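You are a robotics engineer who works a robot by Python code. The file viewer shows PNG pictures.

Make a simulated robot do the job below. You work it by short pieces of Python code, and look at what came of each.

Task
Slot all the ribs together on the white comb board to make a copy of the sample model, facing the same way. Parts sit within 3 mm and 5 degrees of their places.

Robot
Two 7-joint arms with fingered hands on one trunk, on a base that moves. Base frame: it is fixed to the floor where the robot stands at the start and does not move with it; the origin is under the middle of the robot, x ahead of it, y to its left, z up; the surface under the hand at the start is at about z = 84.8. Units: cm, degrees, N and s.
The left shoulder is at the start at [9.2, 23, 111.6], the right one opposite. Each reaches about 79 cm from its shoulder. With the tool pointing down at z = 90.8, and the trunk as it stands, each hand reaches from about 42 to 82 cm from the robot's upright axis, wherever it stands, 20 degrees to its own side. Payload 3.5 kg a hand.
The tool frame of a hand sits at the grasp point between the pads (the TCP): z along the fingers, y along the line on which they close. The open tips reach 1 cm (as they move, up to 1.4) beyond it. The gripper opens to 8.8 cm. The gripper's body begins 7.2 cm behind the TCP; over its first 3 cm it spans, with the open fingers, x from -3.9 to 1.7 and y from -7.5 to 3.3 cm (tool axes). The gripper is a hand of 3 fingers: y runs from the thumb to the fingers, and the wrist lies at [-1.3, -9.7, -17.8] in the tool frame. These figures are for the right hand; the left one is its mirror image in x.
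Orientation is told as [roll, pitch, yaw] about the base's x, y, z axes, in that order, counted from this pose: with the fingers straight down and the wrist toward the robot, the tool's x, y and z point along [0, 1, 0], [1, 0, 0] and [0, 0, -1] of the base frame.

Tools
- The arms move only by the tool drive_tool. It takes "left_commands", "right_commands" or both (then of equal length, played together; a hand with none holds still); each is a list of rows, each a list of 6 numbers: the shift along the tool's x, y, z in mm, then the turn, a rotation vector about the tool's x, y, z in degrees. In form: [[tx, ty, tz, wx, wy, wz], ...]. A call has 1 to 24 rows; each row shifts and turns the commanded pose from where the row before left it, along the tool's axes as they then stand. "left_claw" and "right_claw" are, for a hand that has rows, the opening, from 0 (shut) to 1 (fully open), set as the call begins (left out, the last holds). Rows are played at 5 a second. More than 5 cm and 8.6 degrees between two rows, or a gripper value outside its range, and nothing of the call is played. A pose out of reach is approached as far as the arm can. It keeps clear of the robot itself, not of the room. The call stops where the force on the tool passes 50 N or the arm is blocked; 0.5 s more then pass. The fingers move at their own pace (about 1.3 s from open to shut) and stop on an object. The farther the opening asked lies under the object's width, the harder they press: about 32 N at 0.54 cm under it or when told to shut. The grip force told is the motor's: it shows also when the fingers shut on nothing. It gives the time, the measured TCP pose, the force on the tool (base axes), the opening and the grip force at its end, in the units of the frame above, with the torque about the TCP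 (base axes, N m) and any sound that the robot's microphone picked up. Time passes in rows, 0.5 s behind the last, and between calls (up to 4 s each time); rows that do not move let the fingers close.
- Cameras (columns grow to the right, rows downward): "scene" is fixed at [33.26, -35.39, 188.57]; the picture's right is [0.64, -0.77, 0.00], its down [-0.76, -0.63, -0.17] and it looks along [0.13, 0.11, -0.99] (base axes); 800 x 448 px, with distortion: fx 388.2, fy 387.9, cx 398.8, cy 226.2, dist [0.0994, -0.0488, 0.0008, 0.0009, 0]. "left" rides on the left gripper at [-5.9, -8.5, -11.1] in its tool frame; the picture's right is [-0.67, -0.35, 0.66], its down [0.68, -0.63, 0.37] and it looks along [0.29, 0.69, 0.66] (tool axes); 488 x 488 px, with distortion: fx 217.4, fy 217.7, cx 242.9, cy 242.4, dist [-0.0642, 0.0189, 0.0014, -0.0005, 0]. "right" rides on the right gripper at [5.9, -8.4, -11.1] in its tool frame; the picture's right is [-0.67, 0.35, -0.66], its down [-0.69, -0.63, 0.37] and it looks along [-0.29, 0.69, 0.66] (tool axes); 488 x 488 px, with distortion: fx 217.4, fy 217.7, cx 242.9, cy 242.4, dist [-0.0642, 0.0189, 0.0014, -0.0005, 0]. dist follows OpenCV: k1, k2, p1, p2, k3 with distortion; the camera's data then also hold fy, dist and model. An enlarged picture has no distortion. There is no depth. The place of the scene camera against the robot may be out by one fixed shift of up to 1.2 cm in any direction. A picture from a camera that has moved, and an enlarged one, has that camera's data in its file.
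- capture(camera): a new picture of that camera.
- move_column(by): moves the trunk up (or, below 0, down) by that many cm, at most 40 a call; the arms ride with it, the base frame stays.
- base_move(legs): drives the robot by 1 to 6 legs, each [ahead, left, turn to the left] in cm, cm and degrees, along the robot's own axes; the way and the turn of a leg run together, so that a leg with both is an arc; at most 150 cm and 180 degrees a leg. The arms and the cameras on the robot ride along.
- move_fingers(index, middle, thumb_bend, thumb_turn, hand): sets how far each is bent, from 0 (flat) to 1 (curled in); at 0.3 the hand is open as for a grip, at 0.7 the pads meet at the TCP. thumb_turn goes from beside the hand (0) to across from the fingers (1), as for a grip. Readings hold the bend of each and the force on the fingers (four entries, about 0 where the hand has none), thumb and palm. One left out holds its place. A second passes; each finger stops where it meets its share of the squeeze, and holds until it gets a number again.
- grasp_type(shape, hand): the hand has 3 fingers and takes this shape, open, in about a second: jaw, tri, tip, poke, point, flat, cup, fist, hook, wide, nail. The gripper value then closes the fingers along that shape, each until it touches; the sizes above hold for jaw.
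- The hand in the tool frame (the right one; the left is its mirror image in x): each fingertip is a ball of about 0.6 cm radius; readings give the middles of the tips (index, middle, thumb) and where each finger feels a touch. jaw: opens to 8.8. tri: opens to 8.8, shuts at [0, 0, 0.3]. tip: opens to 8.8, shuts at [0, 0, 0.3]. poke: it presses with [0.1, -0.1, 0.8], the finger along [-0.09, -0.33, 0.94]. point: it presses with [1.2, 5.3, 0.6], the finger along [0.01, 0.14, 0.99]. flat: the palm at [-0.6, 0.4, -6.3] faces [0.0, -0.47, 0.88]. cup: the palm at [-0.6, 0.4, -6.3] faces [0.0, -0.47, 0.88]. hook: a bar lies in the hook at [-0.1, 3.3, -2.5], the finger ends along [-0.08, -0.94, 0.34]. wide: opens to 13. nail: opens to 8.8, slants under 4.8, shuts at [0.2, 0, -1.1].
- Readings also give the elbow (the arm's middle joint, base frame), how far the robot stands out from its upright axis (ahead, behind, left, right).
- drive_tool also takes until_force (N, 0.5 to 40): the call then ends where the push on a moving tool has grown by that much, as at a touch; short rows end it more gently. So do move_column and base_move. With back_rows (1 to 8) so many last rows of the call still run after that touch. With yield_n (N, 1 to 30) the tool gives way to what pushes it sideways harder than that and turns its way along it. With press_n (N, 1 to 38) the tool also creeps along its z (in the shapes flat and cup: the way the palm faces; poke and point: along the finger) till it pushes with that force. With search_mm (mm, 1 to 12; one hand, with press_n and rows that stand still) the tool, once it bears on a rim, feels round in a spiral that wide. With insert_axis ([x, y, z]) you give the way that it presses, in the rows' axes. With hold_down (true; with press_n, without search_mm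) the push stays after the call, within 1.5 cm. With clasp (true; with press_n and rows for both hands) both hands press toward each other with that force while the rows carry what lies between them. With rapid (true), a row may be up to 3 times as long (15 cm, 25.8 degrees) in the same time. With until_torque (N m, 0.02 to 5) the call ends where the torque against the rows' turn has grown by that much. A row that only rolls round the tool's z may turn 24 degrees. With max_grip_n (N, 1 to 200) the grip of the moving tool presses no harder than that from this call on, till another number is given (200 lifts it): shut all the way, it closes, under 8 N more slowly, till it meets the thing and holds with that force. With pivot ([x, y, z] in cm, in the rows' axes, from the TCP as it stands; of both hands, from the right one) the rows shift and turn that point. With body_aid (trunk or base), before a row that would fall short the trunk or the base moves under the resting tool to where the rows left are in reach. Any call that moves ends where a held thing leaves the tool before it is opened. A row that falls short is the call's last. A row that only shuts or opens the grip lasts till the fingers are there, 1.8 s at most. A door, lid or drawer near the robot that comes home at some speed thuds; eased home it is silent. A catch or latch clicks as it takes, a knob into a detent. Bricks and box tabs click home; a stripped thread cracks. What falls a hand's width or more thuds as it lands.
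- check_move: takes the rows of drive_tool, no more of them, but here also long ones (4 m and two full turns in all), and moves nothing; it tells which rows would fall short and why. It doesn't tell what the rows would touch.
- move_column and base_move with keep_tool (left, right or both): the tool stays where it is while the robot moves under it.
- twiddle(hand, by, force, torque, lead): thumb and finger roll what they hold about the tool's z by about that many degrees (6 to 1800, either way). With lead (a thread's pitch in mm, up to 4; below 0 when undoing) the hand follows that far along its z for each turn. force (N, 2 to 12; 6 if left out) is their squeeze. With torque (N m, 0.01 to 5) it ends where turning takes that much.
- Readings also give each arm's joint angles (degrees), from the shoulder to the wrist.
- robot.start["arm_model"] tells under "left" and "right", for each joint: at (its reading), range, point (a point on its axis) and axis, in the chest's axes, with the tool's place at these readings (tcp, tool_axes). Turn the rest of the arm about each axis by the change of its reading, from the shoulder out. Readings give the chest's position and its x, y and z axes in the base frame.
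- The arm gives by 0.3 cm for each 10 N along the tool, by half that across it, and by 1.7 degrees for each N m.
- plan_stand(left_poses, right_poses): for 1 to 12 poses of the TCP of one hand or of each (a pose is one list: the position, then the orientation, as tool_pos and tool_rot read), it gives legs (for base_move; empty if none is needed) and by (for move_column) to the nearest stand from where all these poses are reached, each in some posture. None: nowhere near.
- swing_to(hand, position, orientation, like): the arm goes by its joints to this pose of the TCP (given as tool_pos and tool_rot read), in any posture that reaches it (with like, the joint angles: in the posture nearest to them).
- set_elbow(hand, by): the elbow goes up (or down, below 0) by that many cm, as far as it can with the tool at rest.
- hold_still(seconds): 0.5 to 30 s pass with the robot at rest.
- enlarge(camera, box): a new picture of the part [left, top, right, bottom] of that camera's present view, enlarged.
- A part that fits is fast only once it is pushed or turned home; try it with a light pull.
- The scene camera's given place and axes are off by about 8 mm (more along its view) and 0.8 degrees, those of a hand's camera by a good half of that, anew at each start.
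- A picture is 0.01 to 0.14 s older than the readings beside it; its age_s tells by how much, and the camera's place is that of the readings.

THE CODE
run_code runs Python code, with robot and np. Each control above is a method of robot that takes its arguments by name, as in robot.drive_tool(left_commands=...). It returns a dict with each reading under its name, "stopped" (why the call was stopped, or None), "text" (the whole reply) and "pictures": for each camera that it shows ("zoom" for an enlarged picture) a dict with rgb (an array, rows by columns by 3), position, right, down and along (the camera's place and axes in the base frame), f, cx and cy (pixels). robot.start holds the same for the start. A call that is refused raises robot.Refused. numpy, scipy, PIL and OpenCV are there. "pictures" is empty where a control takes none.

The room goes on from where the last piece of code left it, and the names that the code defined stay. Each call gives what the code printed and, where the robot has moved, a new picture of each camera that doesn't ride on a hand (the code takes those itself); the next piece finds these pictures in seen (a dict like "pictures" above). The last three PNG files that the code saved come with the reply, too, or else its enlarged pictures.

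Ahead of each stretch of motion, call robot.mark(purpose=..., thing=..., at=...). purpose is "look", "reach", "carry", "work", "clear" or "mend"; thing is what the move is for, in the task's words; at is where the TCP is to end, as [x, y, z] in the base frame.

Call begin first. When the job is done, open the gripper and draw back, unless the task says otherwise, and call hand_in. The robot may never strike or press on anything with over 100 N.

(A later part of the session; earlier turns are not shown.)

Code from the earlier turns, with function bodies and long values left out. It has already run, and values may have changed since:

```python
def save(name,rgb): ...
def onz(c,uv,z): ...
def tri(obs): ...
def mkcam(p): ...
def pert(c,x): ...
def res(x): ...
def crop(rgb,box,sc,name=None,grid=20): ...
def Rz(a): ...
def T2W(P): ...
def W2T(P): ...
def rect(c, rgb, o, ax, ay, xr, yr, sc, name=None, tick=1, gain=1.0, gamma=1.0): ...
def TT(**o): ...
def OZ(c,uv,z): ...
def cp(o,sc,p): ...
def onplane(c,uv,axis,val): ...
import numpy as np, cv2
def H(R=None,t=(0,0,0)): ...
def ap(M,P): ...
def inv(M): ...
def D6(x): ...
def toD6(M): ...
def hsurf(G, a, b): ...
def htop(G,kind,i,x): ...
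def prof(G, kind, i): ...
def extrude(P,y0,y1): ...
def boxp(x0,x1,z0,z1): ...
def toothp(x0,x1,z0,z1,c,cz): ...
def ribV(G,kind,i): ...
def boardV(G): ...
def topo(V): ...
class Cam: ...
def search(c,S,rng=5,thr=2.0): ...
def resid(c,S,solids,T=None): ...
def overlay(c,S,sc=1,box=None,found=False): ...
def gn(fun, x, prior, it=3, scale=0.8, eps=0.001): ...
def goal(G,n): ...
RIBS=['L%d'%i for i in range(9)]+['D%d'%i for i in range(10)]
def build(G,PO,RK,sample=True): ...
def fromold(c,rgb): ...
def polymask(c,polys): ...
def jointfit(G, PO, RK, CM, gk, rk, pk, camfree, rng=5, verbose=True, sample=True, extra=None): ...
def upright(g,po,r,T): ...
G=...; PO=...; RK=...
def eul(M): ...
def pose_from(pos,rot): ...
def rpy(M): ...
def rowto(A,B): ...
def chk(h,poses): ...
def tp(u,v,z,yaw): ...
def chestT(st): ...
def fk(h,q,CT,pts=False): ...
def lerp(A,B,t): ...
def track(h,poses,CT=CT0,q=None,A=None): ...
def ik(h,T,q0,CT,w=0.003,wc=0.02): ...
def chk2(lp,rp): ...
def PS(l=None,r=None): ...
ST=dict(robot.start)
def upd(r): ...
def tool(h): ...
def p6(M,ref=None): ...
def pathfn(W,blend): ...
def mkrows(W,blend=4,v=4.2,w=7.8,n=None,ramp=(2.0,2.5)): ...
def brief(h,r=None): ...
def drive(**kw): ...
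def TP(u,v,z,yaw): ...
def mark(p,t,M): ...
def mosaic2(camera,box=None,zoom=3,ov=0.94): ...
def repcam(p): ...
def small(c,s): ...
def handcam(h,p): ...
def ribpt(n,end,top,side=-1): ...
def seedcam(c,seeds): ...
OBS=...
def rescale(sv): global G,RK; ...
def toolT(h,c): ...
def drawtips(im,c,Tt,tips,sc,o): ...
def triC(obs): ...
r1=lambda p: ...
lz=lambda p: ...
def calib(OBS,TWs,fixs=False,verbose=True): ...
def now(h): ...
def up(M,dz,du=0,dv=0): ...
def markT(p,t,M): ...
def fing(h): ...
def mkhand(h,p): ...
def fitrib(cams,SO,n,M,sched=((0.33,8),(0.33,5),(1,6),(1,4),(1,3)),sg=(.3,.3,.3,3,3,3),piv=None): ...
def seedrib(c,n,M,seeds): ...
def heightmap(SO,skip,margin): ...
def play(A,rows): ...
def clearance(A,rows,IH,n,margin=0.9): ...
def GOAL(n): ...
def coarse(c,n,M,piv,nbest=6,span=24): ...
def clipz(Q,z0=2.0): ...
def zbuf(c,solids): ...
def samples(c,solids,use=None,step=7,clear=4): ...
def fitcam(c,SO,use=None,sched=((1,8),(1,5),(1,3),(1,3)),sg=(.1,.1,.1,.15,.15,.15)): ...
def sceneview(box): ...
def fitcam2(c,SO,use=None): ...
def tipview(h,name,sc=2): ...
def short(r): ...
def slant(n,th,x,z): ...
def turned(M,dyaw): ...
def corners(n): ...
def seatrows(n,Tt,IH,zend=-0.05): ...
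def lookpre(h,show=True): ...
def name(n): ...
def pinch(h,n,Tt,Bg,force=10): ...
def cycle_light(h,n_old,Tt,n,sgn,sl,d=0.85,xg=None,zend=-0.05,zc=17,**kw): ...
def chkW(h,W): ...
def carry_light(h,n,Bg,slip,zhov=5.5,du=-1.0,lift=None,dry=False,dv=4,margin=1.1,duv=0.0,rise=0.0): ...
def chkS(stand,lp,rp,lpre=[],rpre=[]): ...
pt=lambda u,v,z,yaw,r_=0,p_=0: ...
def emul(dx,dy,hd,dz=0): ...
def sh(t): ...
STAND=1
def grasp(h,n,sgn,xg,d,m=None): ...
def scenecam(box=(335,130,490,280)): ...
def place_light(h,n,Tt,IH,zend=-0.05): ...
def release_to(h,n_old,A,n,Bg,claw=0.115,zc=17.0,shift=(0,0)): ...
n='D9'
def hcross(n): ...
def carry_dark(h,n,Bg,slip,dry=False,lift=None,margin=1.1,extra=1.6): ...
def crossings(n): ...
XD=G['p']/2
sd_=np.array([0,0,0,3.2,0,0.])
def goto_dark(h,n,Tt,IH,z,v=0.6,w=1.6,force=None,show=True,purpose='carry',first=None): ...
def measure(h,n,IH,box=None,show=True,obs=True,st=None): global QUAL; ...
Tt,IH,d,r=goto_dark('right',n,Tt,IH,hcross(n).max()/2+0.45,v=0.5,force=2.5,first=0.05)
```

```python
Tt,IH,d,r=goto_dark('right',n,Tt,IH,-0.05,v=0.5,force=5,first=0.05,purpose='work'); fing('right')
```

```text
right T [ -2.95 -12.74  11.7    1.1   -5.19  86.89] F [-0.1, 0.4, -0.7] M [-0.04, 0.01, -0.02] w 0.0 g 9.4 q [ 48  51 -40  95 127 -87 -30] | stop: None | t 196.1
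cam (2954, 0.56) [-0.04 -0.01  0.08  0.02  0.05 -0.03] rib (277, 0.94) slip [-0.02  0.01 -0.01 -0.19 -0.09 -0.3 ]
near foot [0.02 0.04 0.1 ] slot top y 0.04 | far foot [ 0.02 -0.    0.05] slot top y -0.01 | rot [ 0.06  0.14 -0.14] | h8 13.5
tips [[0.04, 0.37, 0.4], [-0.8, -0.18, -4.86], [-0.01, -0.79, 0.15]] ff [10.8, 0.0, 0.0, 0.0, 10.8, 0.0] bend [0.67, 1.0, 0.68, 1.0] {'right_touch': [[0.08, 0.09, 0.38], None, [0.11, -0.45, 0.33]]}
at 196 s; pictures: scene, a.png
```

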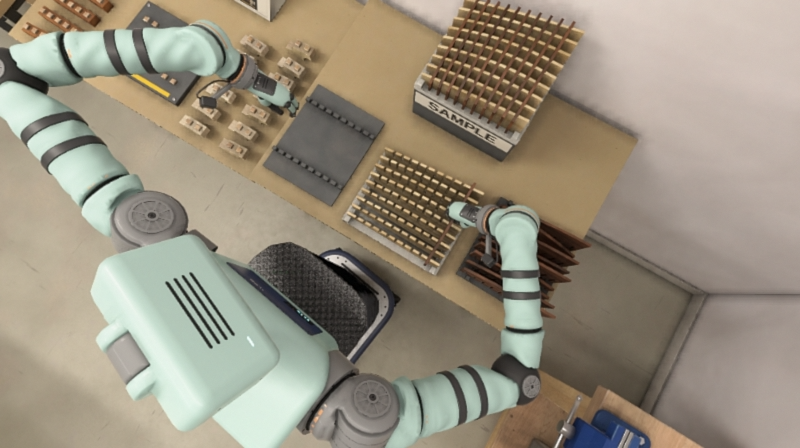

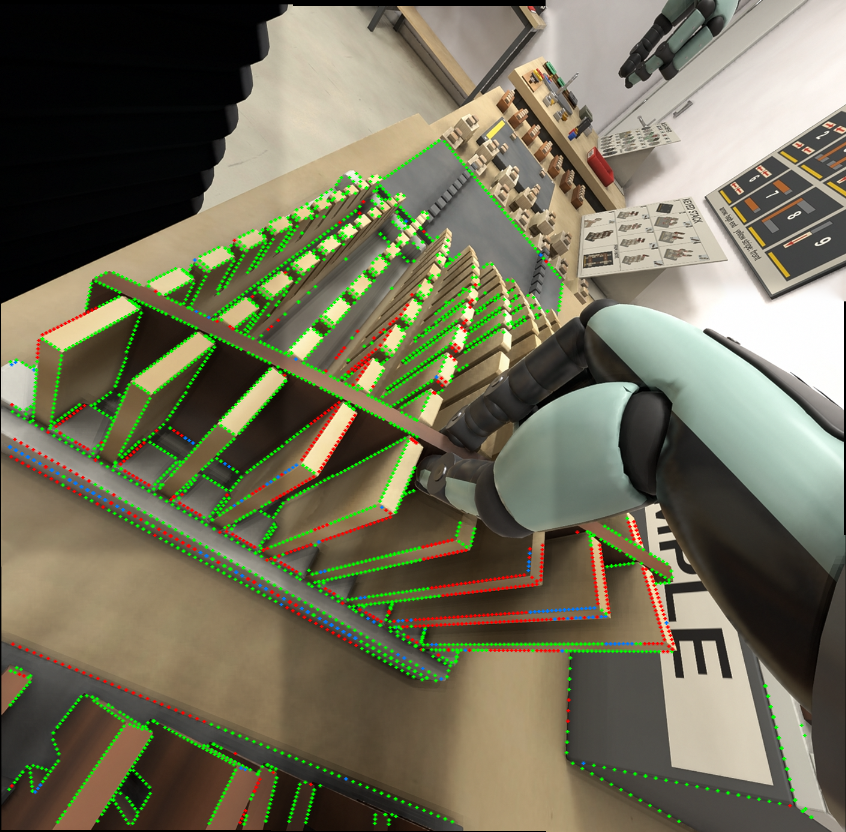

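```python
def release_to(h,n_old,A,n,Bg,claw=0.12,zc=17.0,shift=(0,0)):
    markT('clear',name(n_old),up(A,2.6))
    P1=up(Bg,2.6); zz=max(zc,P1[2,3]+2); A2=up(A,0,*shift)
    a=up(A2,zz-A[2,3]); b=up(P1,zz-P1[2,3])
    rows=mkrows([A2,a,b,P1],blend=[(max(1,zz-A[2,3]-2.5),5),(5,max(1,zz-P1[2,3]-0.5))],v=4.2,w=7.8,ramp=(2.5,2.5))
    r=drive(**{h+'_commands':[rowto(A,A2),[0.]*6],h+'_claw':claw}); print('open',ST[h+'_width'],ST[h+'_finger forces'],ST[h+'_fingertips'])
    markT('reach',name(n),P1)
    r=drive(**{h+'_commands':rows}); brief(h)
def fetch_dark(h,n,Tt,Bg,sl,d):
    r,rows,IH=carry_dark(h,n,Bg,sl,dry=True,extra=2.0)
    t=robot.check_move(**{h+'_commands':[rowto(now(h),Bg)]+rows[:22]+[rowto(play(Bg,rows[:22])[-1],GOAL(n)@inv(IH))]})['text'].split('\n')[0]
    if 'every row' not in t: print(t); return Tt,None,False
    if len(rows)>24 or not pinch(h,n,Tt,Bg): return Tt,None,False
    tp_=ST[h+'_fingertips']
    if not(1.0<tp_[0][1]-tp_[2][1]<1.7 and ST[h+'_finger forces'][0]>4): print('grip?'); return Tt,None,False
    r,rows,IH=carry_dark(h,n,Bg,sl,extra=2.0)
    if not r or r['stopped']: return Tt,IH,False
    Tt,IH,c=measure(h,n,IH); crossings(n); print('slip vs grasp',toD6(IH@grasp(h,n,-1,XD,d)),'pinch in rib',inv(IH)[:3,3])
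    return Tt,IH,min(QUAL)>0.6
def place_dark(h,n,Tt,IH,zend=-0.12):
    h8=hcross(n).max()
    for i in range(4):
        Tt,IH,d,r=goto_dark(h,n,Tt,IH,h8+(0.4 if i==0 else 0.25),v=0.4 if i==0 else 0.2,w=0.7 if i==0 else 0.5)
        if min(QUAL)<0.55: return Tt,IH,False
        if abs(d[1,0,1])<0.2 and abs(d[0,0,1])<0.25 and abs(d[1,0,0])<0.2: break
    else: return Tt,IH,False
    Gp=up(GOAL(n),zend)@inv(IH); Wm=up(Gp,Tt[2,3]-Gp[2,3]-0.05)
    rows=[rowto(Tt,lerp(Tt,Wm,0.5)),rowto(lerp(Tt,Wm,0.5),Wm)]+mkrows([Wm,Gp],v=0.75,ramp=(2,2)); markT('work',name(n),Gp)
    r=drive(**{h+'_commands':rows},until_force=4); brief(h); fing(h)
    Tt,IH,c=measure(h,n,IH); d=crossings(n)
    return Tt,IH,bool(d[:,0,2].max()<max(zend,0)+0.3)
def cycle_dark(h,n_old,Tt,n,d=0.85,zc=17,shift=(0,0),zend=-0.12,claw=0.12,gy=0):
    PO[n_old]=GOAL(n_old); Bg=PO[n]@grasp(h,n,-1,XD,d)@H(None,(0,gy,0))
    release_to(h,n_old,Tt,n,Bg,zc=zc,shift=shift,claw=claw)
    Tt,c,q=lookpre(h); print('pre-grasp error',toD6(inv(up(Bg,2.6))@Tt))
    if q[1]<0.65: return Tt,None,False
    Tt,IH,ok=fetch_dark(h,n,Tt,Bg,sd_,d)
    if not ok: return Tt,IH,False
    return place_dark(h,n,Tt,IH,zend)
sd_=np.array([0,0,0,3.8,0,-1.5])
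Tt,IH,ok=cycle_dark('right','D9',Tt,'D8',d=0.8,zend=0.05); print(ok)
```

```text
open 1.26 [0.0, 0.1, 0.0, 0.0, 0.0, 0.0] [[-0.06, 1.25, 0.34], [-0.68, -0.37, -3.95], [0.04, -1.21, 0.21]]
right T [-11.15 -33.82  13.94   0.19  -0.2    0.39] F [-0.4, -0.6, -0.5] M [0.04, -0.03, 0.01] w 1.25 g 0.1 q [ 12 100 -24 126  73 -47  57] | stop: None | t 201.6
cam (1414, 0.92) [-0.01 -0.13  0.1   0.04  0.01  0.14] tool [-11.05 -33.7   13.95   0.22  -0.18   0.34]
pre-grasp error [ 0.01 -0.03  0.02 -0.14  0.22 -0.34]
lift 12.0 rows 20 clear [3.47 3.91 4.15 4.93 5.9  3.87 4.61 5.69 5.87 5.88 5.17 2.86 1.34 1.34 1.86 1.56]
right T [-11.13 -33.74  11.37  -0.21  -0.3   -0.11] F [-0.3, -0.2, 0.0] M [0.02, -0.02, 0.03] w 1.25 g 0.1 q [ 11  94 -26 125  67 -49  59] | stop: None | t 203.3
right T [-11.13 -33.74  11.34  -0.21  -0.3   -0.11] F [-0.3, -0.5, -0.3] M [-0.06, -0.04, -0.02] w 0.39 g 10.1 q [ 11  94 -26 125  67 -49  59] | stop: None | t 204.6
tips [[0.13, 0.58, 0.34], [-0.66, -0.29, -4.39], [-0.05, -0.69, 0.16]] ff [8.7, 0.1, 0.1, 0.0, 8.5, 0.0] bend [0.7, 0.96, 0.68, 1.0] {'right_touch': [[0.09, 0.29, 0.31], None, [-0.02, -0.28, 0.17]]}
lift 12.0 rows 20 clear [3.47 3.91 4.15 4.93 5.9  3.87 4.61 5.69 5.87 5.88 5.17 2.86 1.34 1.34 1.86 1.56]
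right T [ -2.99 -10.41  26.56   0.    -3.69  87.99] F [-0.5, 0.3, -0.2] M [-0.01, -0.02, -0.03] w 0.24 g 9.9 q [ 64  54 -36  99 139 -99 -10] | stop: None | t 209.4
tips [[0.13, 0.58, 0.34], [-0.7, -0.25, -4.9], [0.03, -0.81, 0.15]] ff [8.6, 0.1, 0.0, 0.0, 8.7, 0.0] bend [0.7, 1.0, 0.68, 1.0] {'right_touch': [[0.16, 0.12, 0.3], None, [0.07, -0.46, 0.19]]}
cam (2328, 0.85) [-0.07  0.11  0.04  0.01  0.09 -0.04] rib (615, 0.95) slip [ 0.09 -0.03 -0.09  0.3   1.14  0.79]
near foot [ 0.07  0.01 14.89] slot top y -0.00 | far foot [ 0.07  0.09 14.58] slot top y 0.06 | rot [0.25 0.94 0.22] | h8 13.0
slip vs grasp [-0.1  -0.03  0.08  3.51  1.17 -2.25] pinch in rib [ 1.15  0.08 10.77]
right T [ -3.29 -10.5   25.24  -0.7   -3.39  88.09] F [-0.7, 0.1, -0.6] M [0.01, -0.02, -0.04] w 0.24 g 10.3 q [ 62  54 -36 101 136 -98 -11] | stop: None | t 210.8
cam (2297, 0.83) [ 0.03  0.02  0.08 -0.14  0.14 -0.03] rib (600, 0.95) slip [-0.    0.   -0.01 -0.01 -0.13 -0.1 ]
near foot [-0.09 -0.06 13.52] slot top y -0.06 | far foot [-0.09 -0.02 13.47] slot top y -0.03 | rot [0.06 0.17 0.11] | h8 13.0
right T [ -3.3  -10.49  11.81  -1.2   -3.29  88.09] F [0.8, 1.4, -0.8] M [-0.01, -0.02, -0.01] w 0.28 g 9.5 q [ 46  47 -36  98 120 -91 -24] | stop: None | t 217.0
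tips [[0.13, 0.58, 0.34], [-0.7, -0.25, -4.9], [0.09, -0.71, 0.14]] ff [9.7, 0.0, 0.1, 0.1, 8.8, 0.1] bend [0.69, 1.0, 0.68, 1.0] {'right_touch': [[0.16, 0.3, 0.3], None, [0.07, -0.33, 0.21]]}
cam (3224, 0.61) [-0.11 -0.05 -0.07 -0.07  0.24 -0.09] rib (201, 0.98) slip [-0.05  0.03 -0.01  0.3  -0.14 -0.4 ]
near foot [0.01 0.08 0.03] slot top y 0.07 | far foot [ 0.01 -0.02  0.19] slot top y -0.05 | rot [ 0.23 -0.5  -0.32] | h8 13.0
True
at 217 s; pictures: scene, a.png
```

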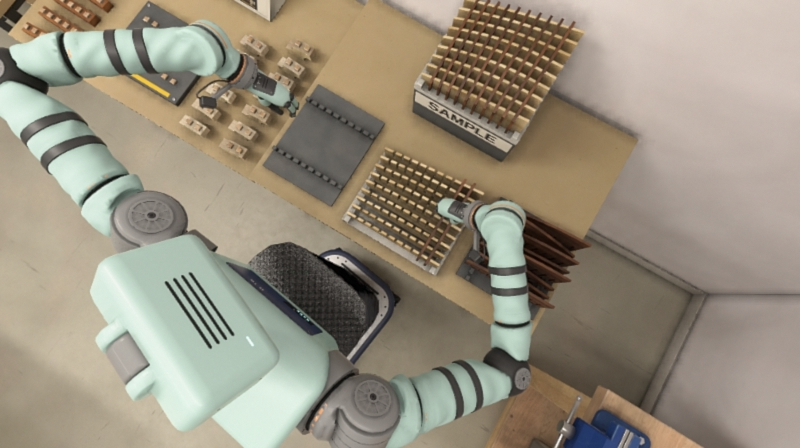

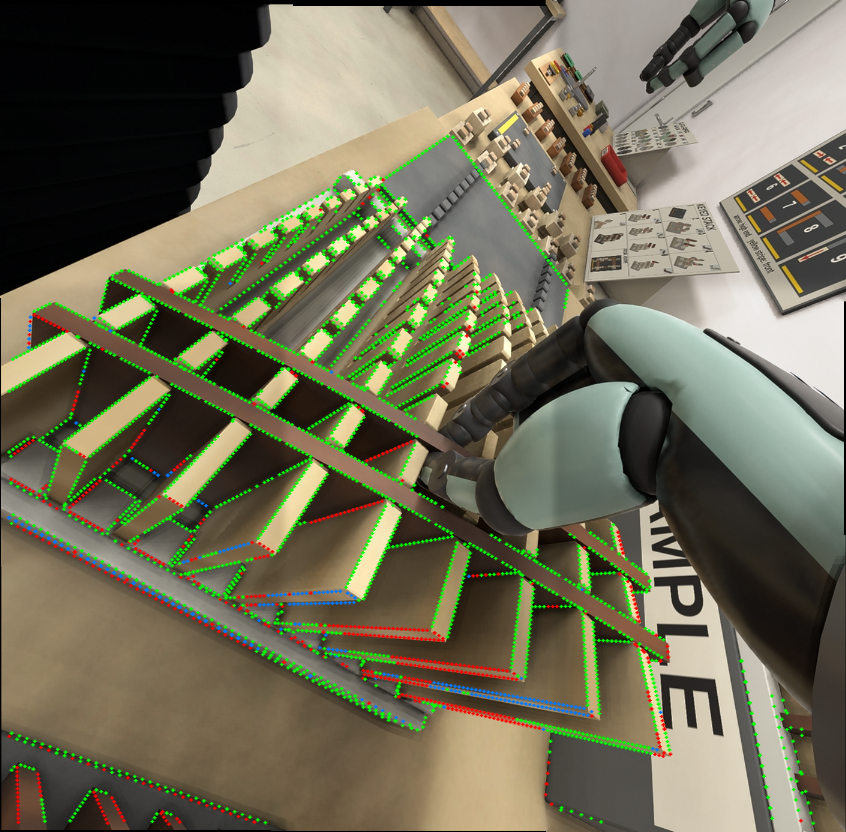

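```python
for n_ in RIBS[:9]: PO[n_]=GOAL(n_)@D6([-0.02,0,0,0,0,0])
sd_=np.array([0,0,0,3.6,0.3,-2.0])
Tt,IH,ok=cycle_dark('right','D8',Tt,'D3',d=0.85,shift=(0,0.12),claw=0.11); print(ok)
```

```text
open 0.57 [0.0, 0.1, 0.0, 0.1, 0.3, 0.1] [[0.14, 0.91, 0.45], [-0.7, -0.25, -4.9], [0.09, -1.02, 0.36]]
right T [ -8.75 -33.93  11.78  -0.21   0.    -0.01] F [-0.4, 0.1, 0.7] M [0.03, 0.01, 0.0] w 0.99 g 0.0 q [ 10  81 -16 120  74 -63  52] | stop: None | t 221.4
cam (1195, 0.92) [ 0.02 -0.18 -0.09  0.02 -0.01 -0.03] tool [ -8.64 -33.83  11.89  -0.15  -0.03  -0.  ]
pre-grasp error [-0.11 -0.01  0.1   0.05 -0.15  0.01]
lift 14.5 rows 21 clear [15.09  9.6   7.47  7.45  5.5   6.18  6.56  5.66  4.    2.3   1.46  2.23  3.33  3.84  3.88  2.18  1.46]
right T [ -8.55 -33.81   9.4   -0.11   0.     0.09] F [0.0, -0.9, 0.1] M [-0.04, 0.0, -0.01] w 0.99 g 0.0 q [ 10  78 -18 119  70 -62  51] | stop: None | t 223.6
right T [ -8.59 -33.8    9.41  -0.11   0.    -0.01] F [0.5, -0.5, -0.1] M [0.01, -0.02, -0.04] w 0.02 g 9.7 q [ 10  78 -18 119  70 -62  51] | stop: None | t 224.9
tips [[0.04, 0.7, 0.4], [-0.64, -0.24, -4.45], [0.0, -0.57, 0.31]] ff [10.6, 0.0, 0.1, 0.0, 10.5, 0.1] bend [0.67, 0.97, 0.7, 1.0] {'right_touch': [[0.11, 0.42, 0.41], None, [-0.06, -0.19, 0.34]]}
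lift 14.5 rows 21 clear [15.09  9.6   7.47  7.45  5.5   6.18  6.56  5.66  4.    2.3   1.46  2.23  3.33  3.84  3.88  2.18  1.46]
right T [-3.2   1.59 21.79 -0.2  -3.49 87.79] F [-0.3, 0.1, -1.1] M [0.02, 0.01, 0.0] w 0.02 g 10.1 q [ 64  36 -41 100 119 -94  -1] | stop: None | t 230.2
tips [[0.04, 0.7, 0.4], [-0.74, -0.04, -4.9], [0.0, -0.57, 0.31]] ff [10.9, 0.0, 0.0, 0.1, 10.9, 0.0] bend [0.67, 1.0, 0.7, 1.0] {'right_touch': [[0.1, 0.42, 0.43], None, [0.08, -0.17, 0.29]]}
cam (2398, 0.82) [-0.15  0.08  0.14 -0.07  0.24 -0.05] rib (578, 0.95) slip [ 0.07  0.09 -0.08 -0.22  0.37 -0.49]
near foot [ 0.17  0.09 11.96] slot top y 0.10 | far foot [ 0.17 -0.13 11.86] slot top y -0.12 | rot [-0.14  0.29 -0.66] | h8 9.9
slip vs grasp [-0.06  0.08  0.09  3.82  0.65 -1.5 ] pinch in rib [ 1.18 -0.04  8.79]
right T [-3.21  1.51 20.18 -0.5  -3.79 88.79] F [-0.2, -0.1, -0.9] M [0.01, 0.0, 0.0] w 0.02 g 10.5 q [ 61  34 -40 100 117 -94  -3] | stop: None | t 232.1
cam (2413, 0.81) [ 0.05 -0.09  0.07 -0.31  0.14  0.28] rib (567, 0.95) slip [ 0.    0.   -0.   -0.04  0.23 -0.12]
near foot [-0.05  0.03 10.42] slot top y 0.04 | far foot [-0.05 -0.04 10.26] slot top y -0.02 | rot [-0.21  0.48 -0.19] | h8 9.9
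right T [-3.3   1.51  9.87 -0.6  -3.79 88.79] F [0.5, 0.7, 0.0] M [0.02, 0.0, 0.0] w 0.02 g 10.6 q [ 50  30 -42  96 106 -88 -15] | stop: None | t 237.1
tips [[0.12, 0.58, 0.33], [-0.71, -0.21, -4.9], [0.11, -0.7, 0.27]] ff [11.1, 0.0, 0.0, 0.0, 11.2, 0.0] bend [0.67, 1.0, 0.7, 1.0] {'right_touch': [[0.06, 0.34, 0.36], None, [0.12, -0.35, 0.2]]}
cam (3042, 0.78) [ 0.03  0.15  0.07  0.02 -0.02  0.02] rib (234, 0.95) slip [-0.05 -0.06  0.   -0.06 -0.28 -0.31]
near foot [ 0.03  0.07 -0.04] slot top y 0.07 | far foot [0.03 0.03 0.02] slot top y 0.03 | rot [ 0.01 -0.21 -0.14] | h8 9.9
True
at 237 s; pictures: scene, a.png
```

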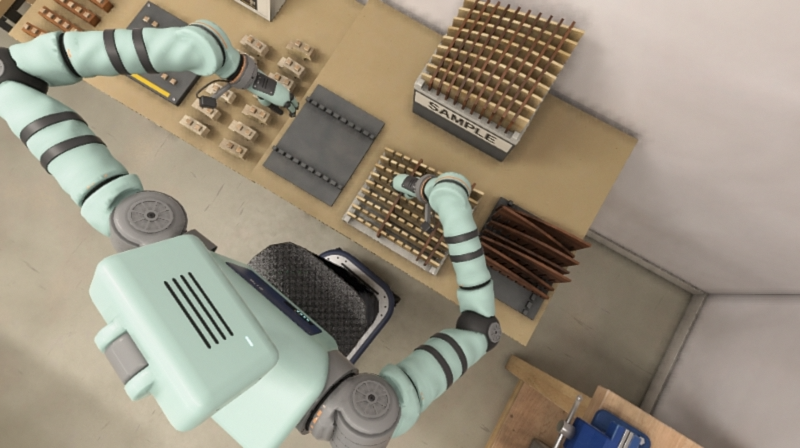

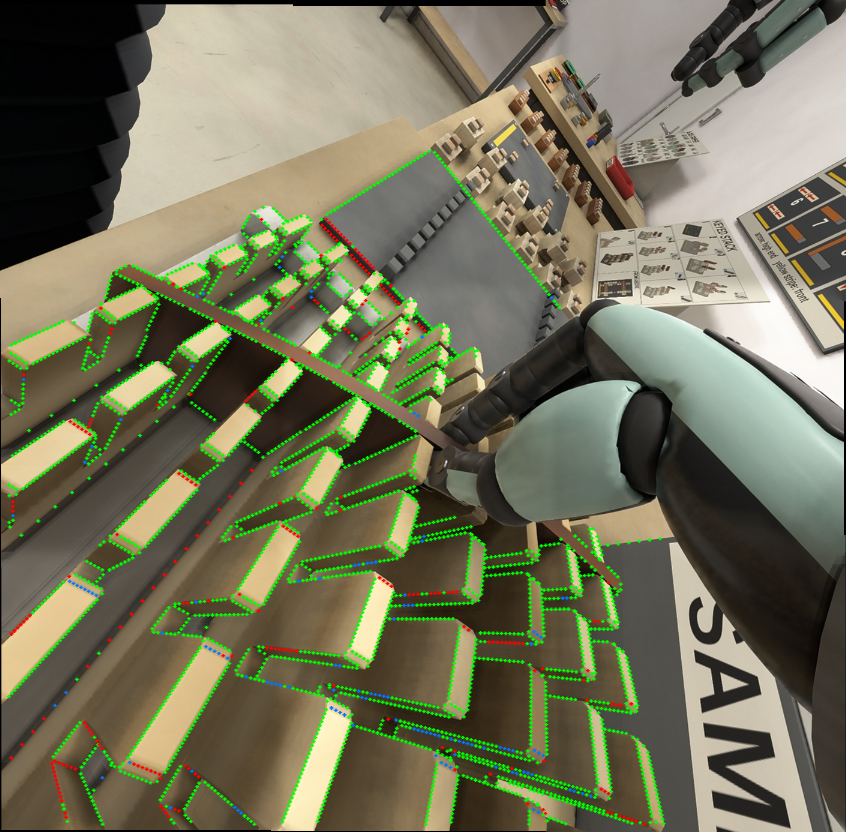

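```python
Tt,IH,ok=cycle_dark('right','D3',Tt,'D4',d=0.78,claw=0.115,gy=-0.12); print(ok)
```

```text
open 0.7 [0.0, 0.0, 0.0, 0.1, 0.0, 0.0] [[0.01, 1.11, 0.4], [-0.71, -0.24, -4.05], [-0.02, -1.17, 0.24]]
right T [  3.02 -33.72  12.65  -0.01  -0.1   -0.21] F [0.7, 0.1, -0.6] M [0.03, -0.01, 0.0] w 0.7 g 0.0 q [ 35  62 -24  98  77 -76  44] | stop: None | t 242.8
cam (1854, 0.92) [-0.09 -0.03  0.01 -0.04  0.06  0.04] tool [  3.17 -33.61  12.59  -0.05  -0.23  -0.19]
pre-grasp error [ 0.11 -0.02  0.12 -0.17 -0.05  0.21]
lift 14.5 rows 21 clear [8.96 9.39 6.55 4.07 4.46 3.91 3.63 3.42 3.16 1.46 1.46 1.78 2.77 3.29 3.04 2.17 1.49]
right T [  3.07 -33.93  10.16  -0.01  -0.2    0.29] F [-0.1, -0.1, 0.1] M [0.01, -0.03, -0.03] w 0.7 g 0.0 q [ 33  61 -25  96  74 -73  41] | stop: None | t 244.3
right T [  3.08 -33.95  10.14  -0.01  -0.2    0.29] F [-0.8, -0.9, 0.1] M [-0.04, -0.03, -0.04] w 0.03 g 10.1 q [ 33  61 -25  96  74 -73  41] | stop: None | t 245.4
tips [[0.53, 0.66, 0.49], [-0.7, -0.29, -4.48], [0.21, -0.67, 0.26]] ff [11.0, 0.0, 0.0, 0.0, 10.7, 0.1] bend [0.68, 0.96, 0.7, 1.0] {'right_touch': [[0.49, 0.38, 0.41], None, [0.17, -0.33, 0.27]]}
lift 14.5 rows 21 clear [8.96 9.39 6.55 4.07 4.46 3.91 3.63 3.42 3.16 1.46 1.46 1.78 2.77 3.29 3.04 2.17 1.49]
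right T [-3.22 -1.17 22.9  -0.1  -3.59 87.99] F [0.2, -0.2, -0.3] M [0.0, 0.01, 0.0] w 0.03 g 10.8 q [  62   37  -35  101  123 -100    0] | stop: None | t 250.7
tips [[0.7, 0.56, 0.42], [-0.67, -0.24, -4.95], [0.36, -0.71, 0.28]] ff [10.0, 0.1, 0.1, 0.0, 9.7, 0.1] bend [0.67, 1.0, 0.7, 1.0] {'right_touch': [[0.63, 0.31, 0.35], None, [0.37, -0.23, 0.27]]}
cam (2420, 0.81) [-0.05  0.02  0.07 -0.04  0.2  -0.07] rib (593, 0.9) slip [-0.3  -0.06 -0.02 -0.03  2.47  0.88]
near foot [-0.81 -0.45 12.95] slot top y -0.46 | far foot [-0.83 -0.11 12.14] slot top y -0.11 | rot [0.11 2.41 1.03] | h8 10.6
slip vs grasp [ 0.31  0.04  0.03  3.67  2.79 -2.8 ] pinch in rib [ 1.55 -0.01  9.48]
right T [-2.96 -0.8  21.7  -2.5  -3.39 87.69] F [-3.1, 0.7, 2.4] M [-0.01, -0.01, -0.07] w 0.03 g 10.2 q [  59   35  -34  102  118 -100   -1] | stop: None | t 252.5
cam (2128, 0.76) [-0.04 -0.01  0.06 -0.02  0.19 -0.05] rib (789, 0.14) slip [ -0.13   0.38   0.08 -16.47   3.43 -14.16]
near foot [-0.8   0.56 11.99] slot top y 1.32 | far foot [-1.39 -4.14 11.53] slot top y -2.67 | rot [-16.64   3.48 -13.91] | h8 10.6
False
at 252 s; pictures: scene, a.png
```

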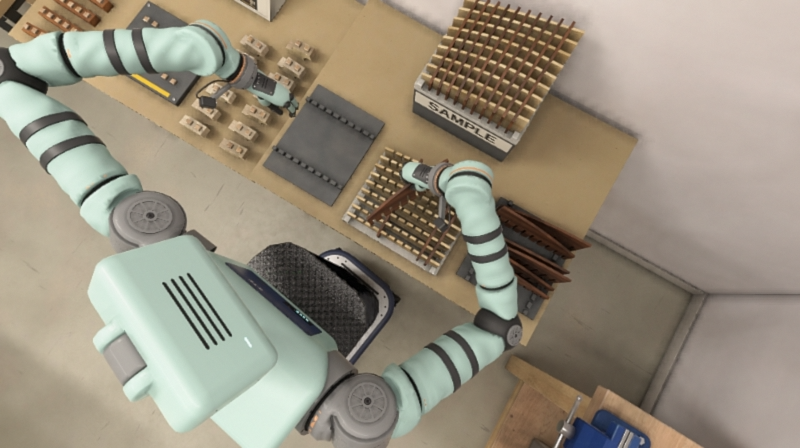

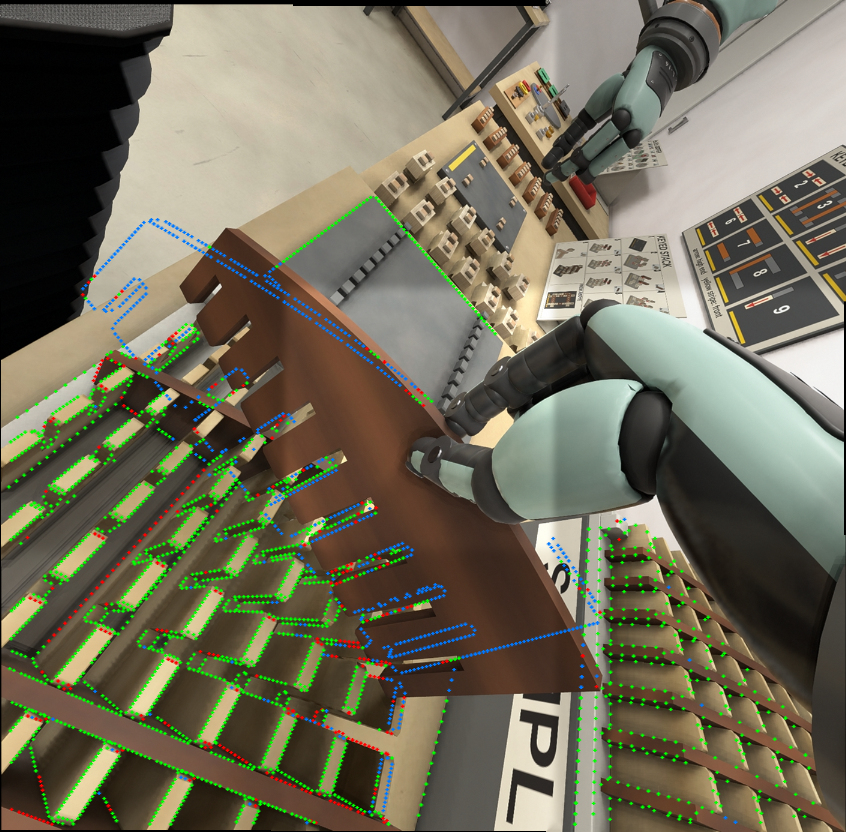

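```python
n='D4'; fing('right')
p=mosaic2('right',[0,60,440,488]); c=mkhand('right',p); T0=c.T.copy()
M,f_=seedrib(c,n,PO[n],[((-1,1,-1),(226/.6,232/.6)),((-1,0,-1),(179/.6,281/.6)),((1,0,-1),(397/.6,697/.6)),((1,1,-1),(600/.6,689/.6))]); print(f_)
IH=inv(toolT('right',c))@M
Tt,IH,c=measure('right',n,IH); crossings(n); print('in hand',toD6(IH@grasp('right',n,-1,XD,0.78)))
tp_=np.array(ST['right_fingertips'])[::2]; print('tips in rib',ap(inv(IH),tp_),'top',htop(G,'D',4,ap(inv(IH),tp_)[:,0]))
hm=heightmap(build(G,PO,RK),[n],0.0); P=np.stack([np.linspace(-G['Ld'],G['Ld'],23),np.zeros(23),np.zeros(23)],1); Q=ap(PO[n],P); print(np.c_[Q,Q[:,2]-hm(Q)][12:])
tipview('right','b.png',1.6); cs=sceneview([350,150,483,225]); SO=build(G,PO,RK); save('c.png',overlay(cs,samples(cs,SO,lambda k_:k_==n),2))
```

```text
tips [[0.44, 0.72, 0.41], [-0.67, -0.24, -4.95], [0.73, -0.51, 0.22]] ff [12.6, 0.0, 0.0, 0.1, 13.0, 0.0] bend [0.67, 1.0, 0.7, 0.98] {'right_touch': [[0.48, 0.52, 0.39], None, [0.52, -0.24, 0.26]]}
[ 1.12 -5.01 -0.27 10.06 -8.41 -5.49  5.38  0.89  0.04  0.14  0.01  0.87  0.02 -1.2 ]
cam (2269, 0.79) [-0.04 -0.02  0.06 -0.04  0.18 -0.06] rib (725, 0.93) slip [-0.3  -0.13 -0.05  0.06 -0.77 -1.36]
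near foot [ 0.59  3.88 11.03] slot top y 4.27 | far foot [-1.55 -4.88 11.71] slot top y -4.14 | rot [ -8.29  -0.13 -27.41] | h8 10.6
in hand [ 0.49  0.21 -0.05 12.33  1.49 24.66]
tips in rib [[ 1.06  0.62  9.1 ]
 [ 1.32 -0.63  9.01]] top [9.92 9.98]
[[-3.9  -1.87 12.41  1.33]
 [-3.02 -2.33 12.45 11.44]
 [-2.14 -2.79 12.48  0.85]
 [-1.26 -3.24 12.52 11.51]
 [-0.37 -3.7  12.56 11.55]
 [ 0.51 -4.15 12.59  0.15]
 [ 1.39 -4.61 12.63 11.62]
 [ 2.28 -5.07 12.66 11.65]
 [ 3.16 -5.52 12.7   5.85]
 [ 4.04 -5.98 12.73 11.73]
 [ 4.92 -6.43 12.77 -0.56]]
at 252 s; pictures: a.png, b.png, c.png
```

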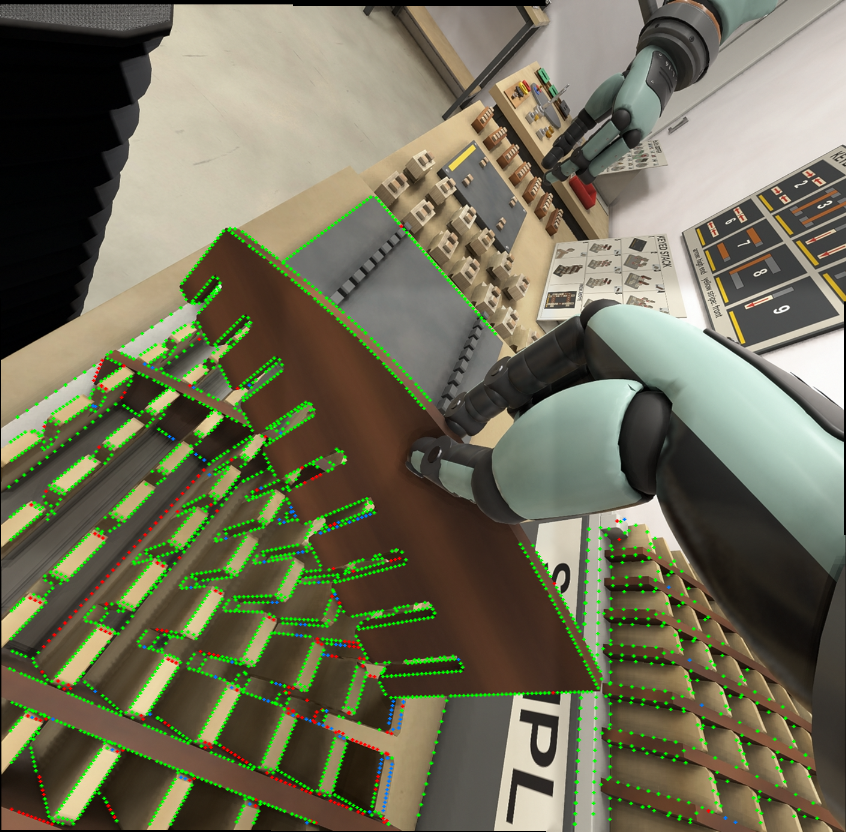

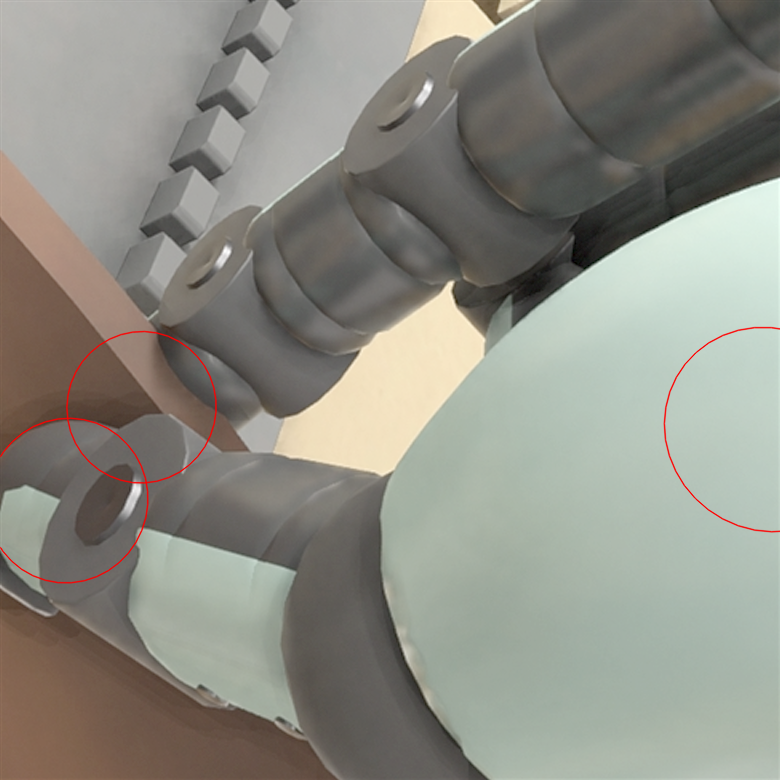

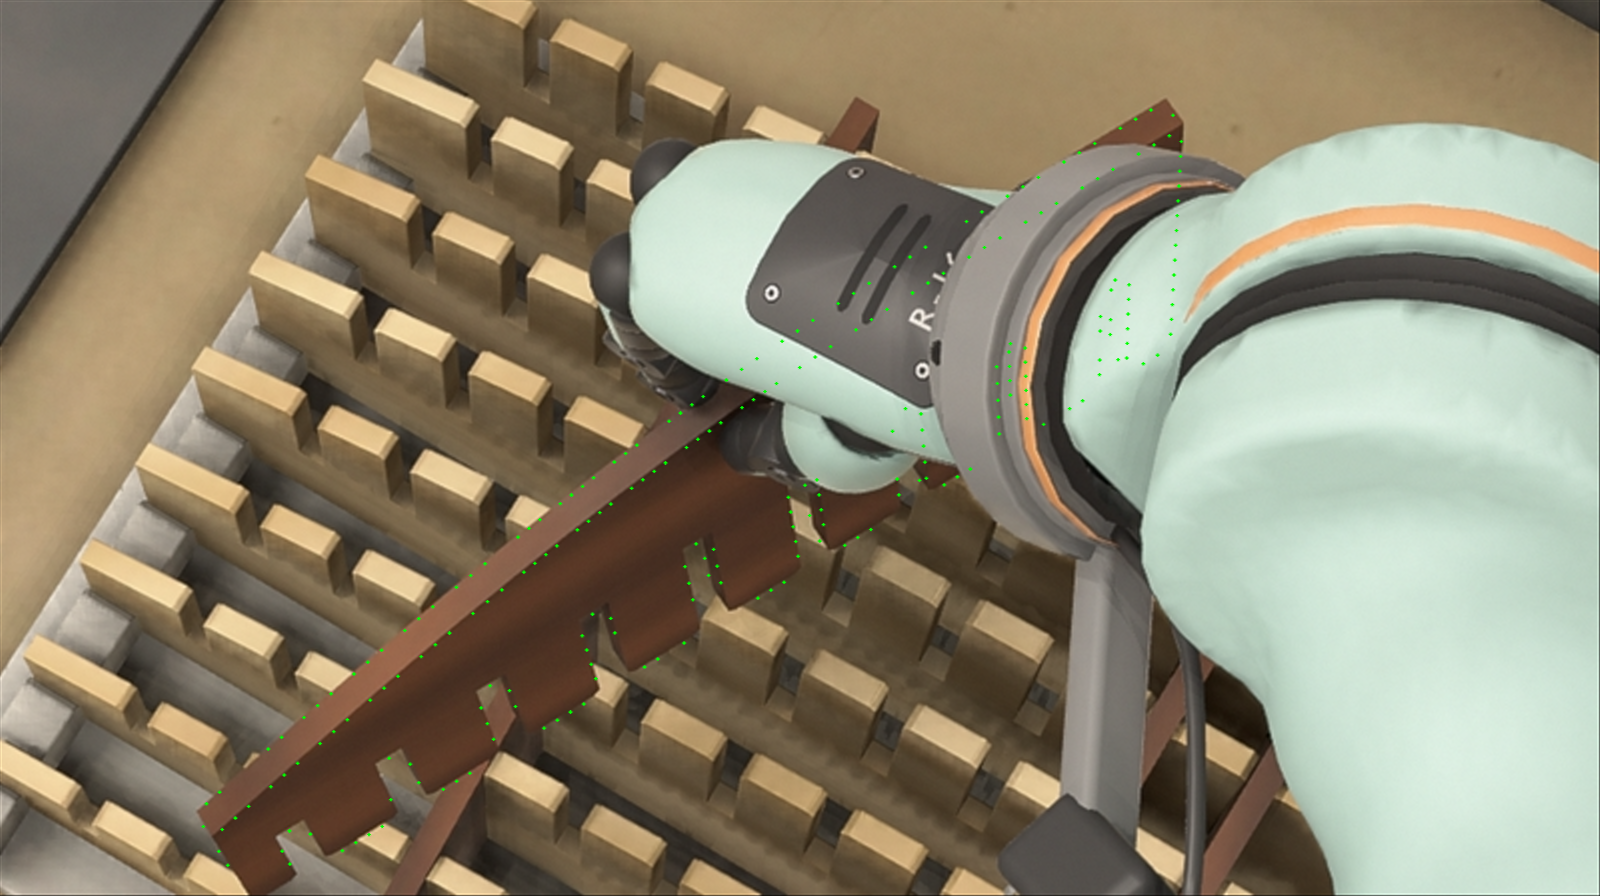

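```python
B=up(Tt,2.2,du=-0.4); markT('mend',name(n),B)
r=drive(right_commands=mkrows([Tt,B],v=0.5,ramp=(2,2))+[[0.]*6],right_claw=0,max_grip_n=8); brief('right'); fing('right')
Tt,IH,c=measure('right',n,IH); crossings(n); print('in hand',toD6(IH@grasp('right',n,-1,XD,0.78)))
tp_=np.array(ST['right_fingertips'])[::2]; print('tips in rib',ap(inv(IH),tp_))
```

```text
right T [-3.35 -0.8  23.94 -2.4  -3.49 87.59] F [0.4, -0.4, -0.2] M [0.01, 0.02, 0.04] w 0.03 g 7.8 q [  62   37  -34  103  121 -100    2] | stop: None | t 254.2
tips [[0.2, 0.7, 0.35], [-0.67, -0.24, -4.95], [-0.14, -0.68, 0.18]] ff [8.2, 0.0, 0.0, 0.0, 8.1, 0.0] bend [0.68, 1.0, 0.69, 1.0] {'right_touch': [[0.1, 0.34, 0.46], None, [-0.06, -0.29, 0.34]]}
cam (2270, 0.71) [-0.19  0.02  0.03 -0.06  0.21 -0.06] rib (713, 0.12) slip [-0.09 -0.19  0.06  1.7  -0.79 -0.28]
near foot [ 0.35  3.87 13.01] slot top y 4.20 | far foot [-1.82 -4.93 13.96] slot top y -4.30 | rot [ -6.81  -1.31 -27.58] | h8 10.6
in hand [ 0.64  0.09 -0.14 10.83  0.32 24.86]
tips in rib [[ 1.37  0.87  9.08]
 [ 2.26 -0.25  9.02]]
at 254 s; pictures: scene, a.png
```

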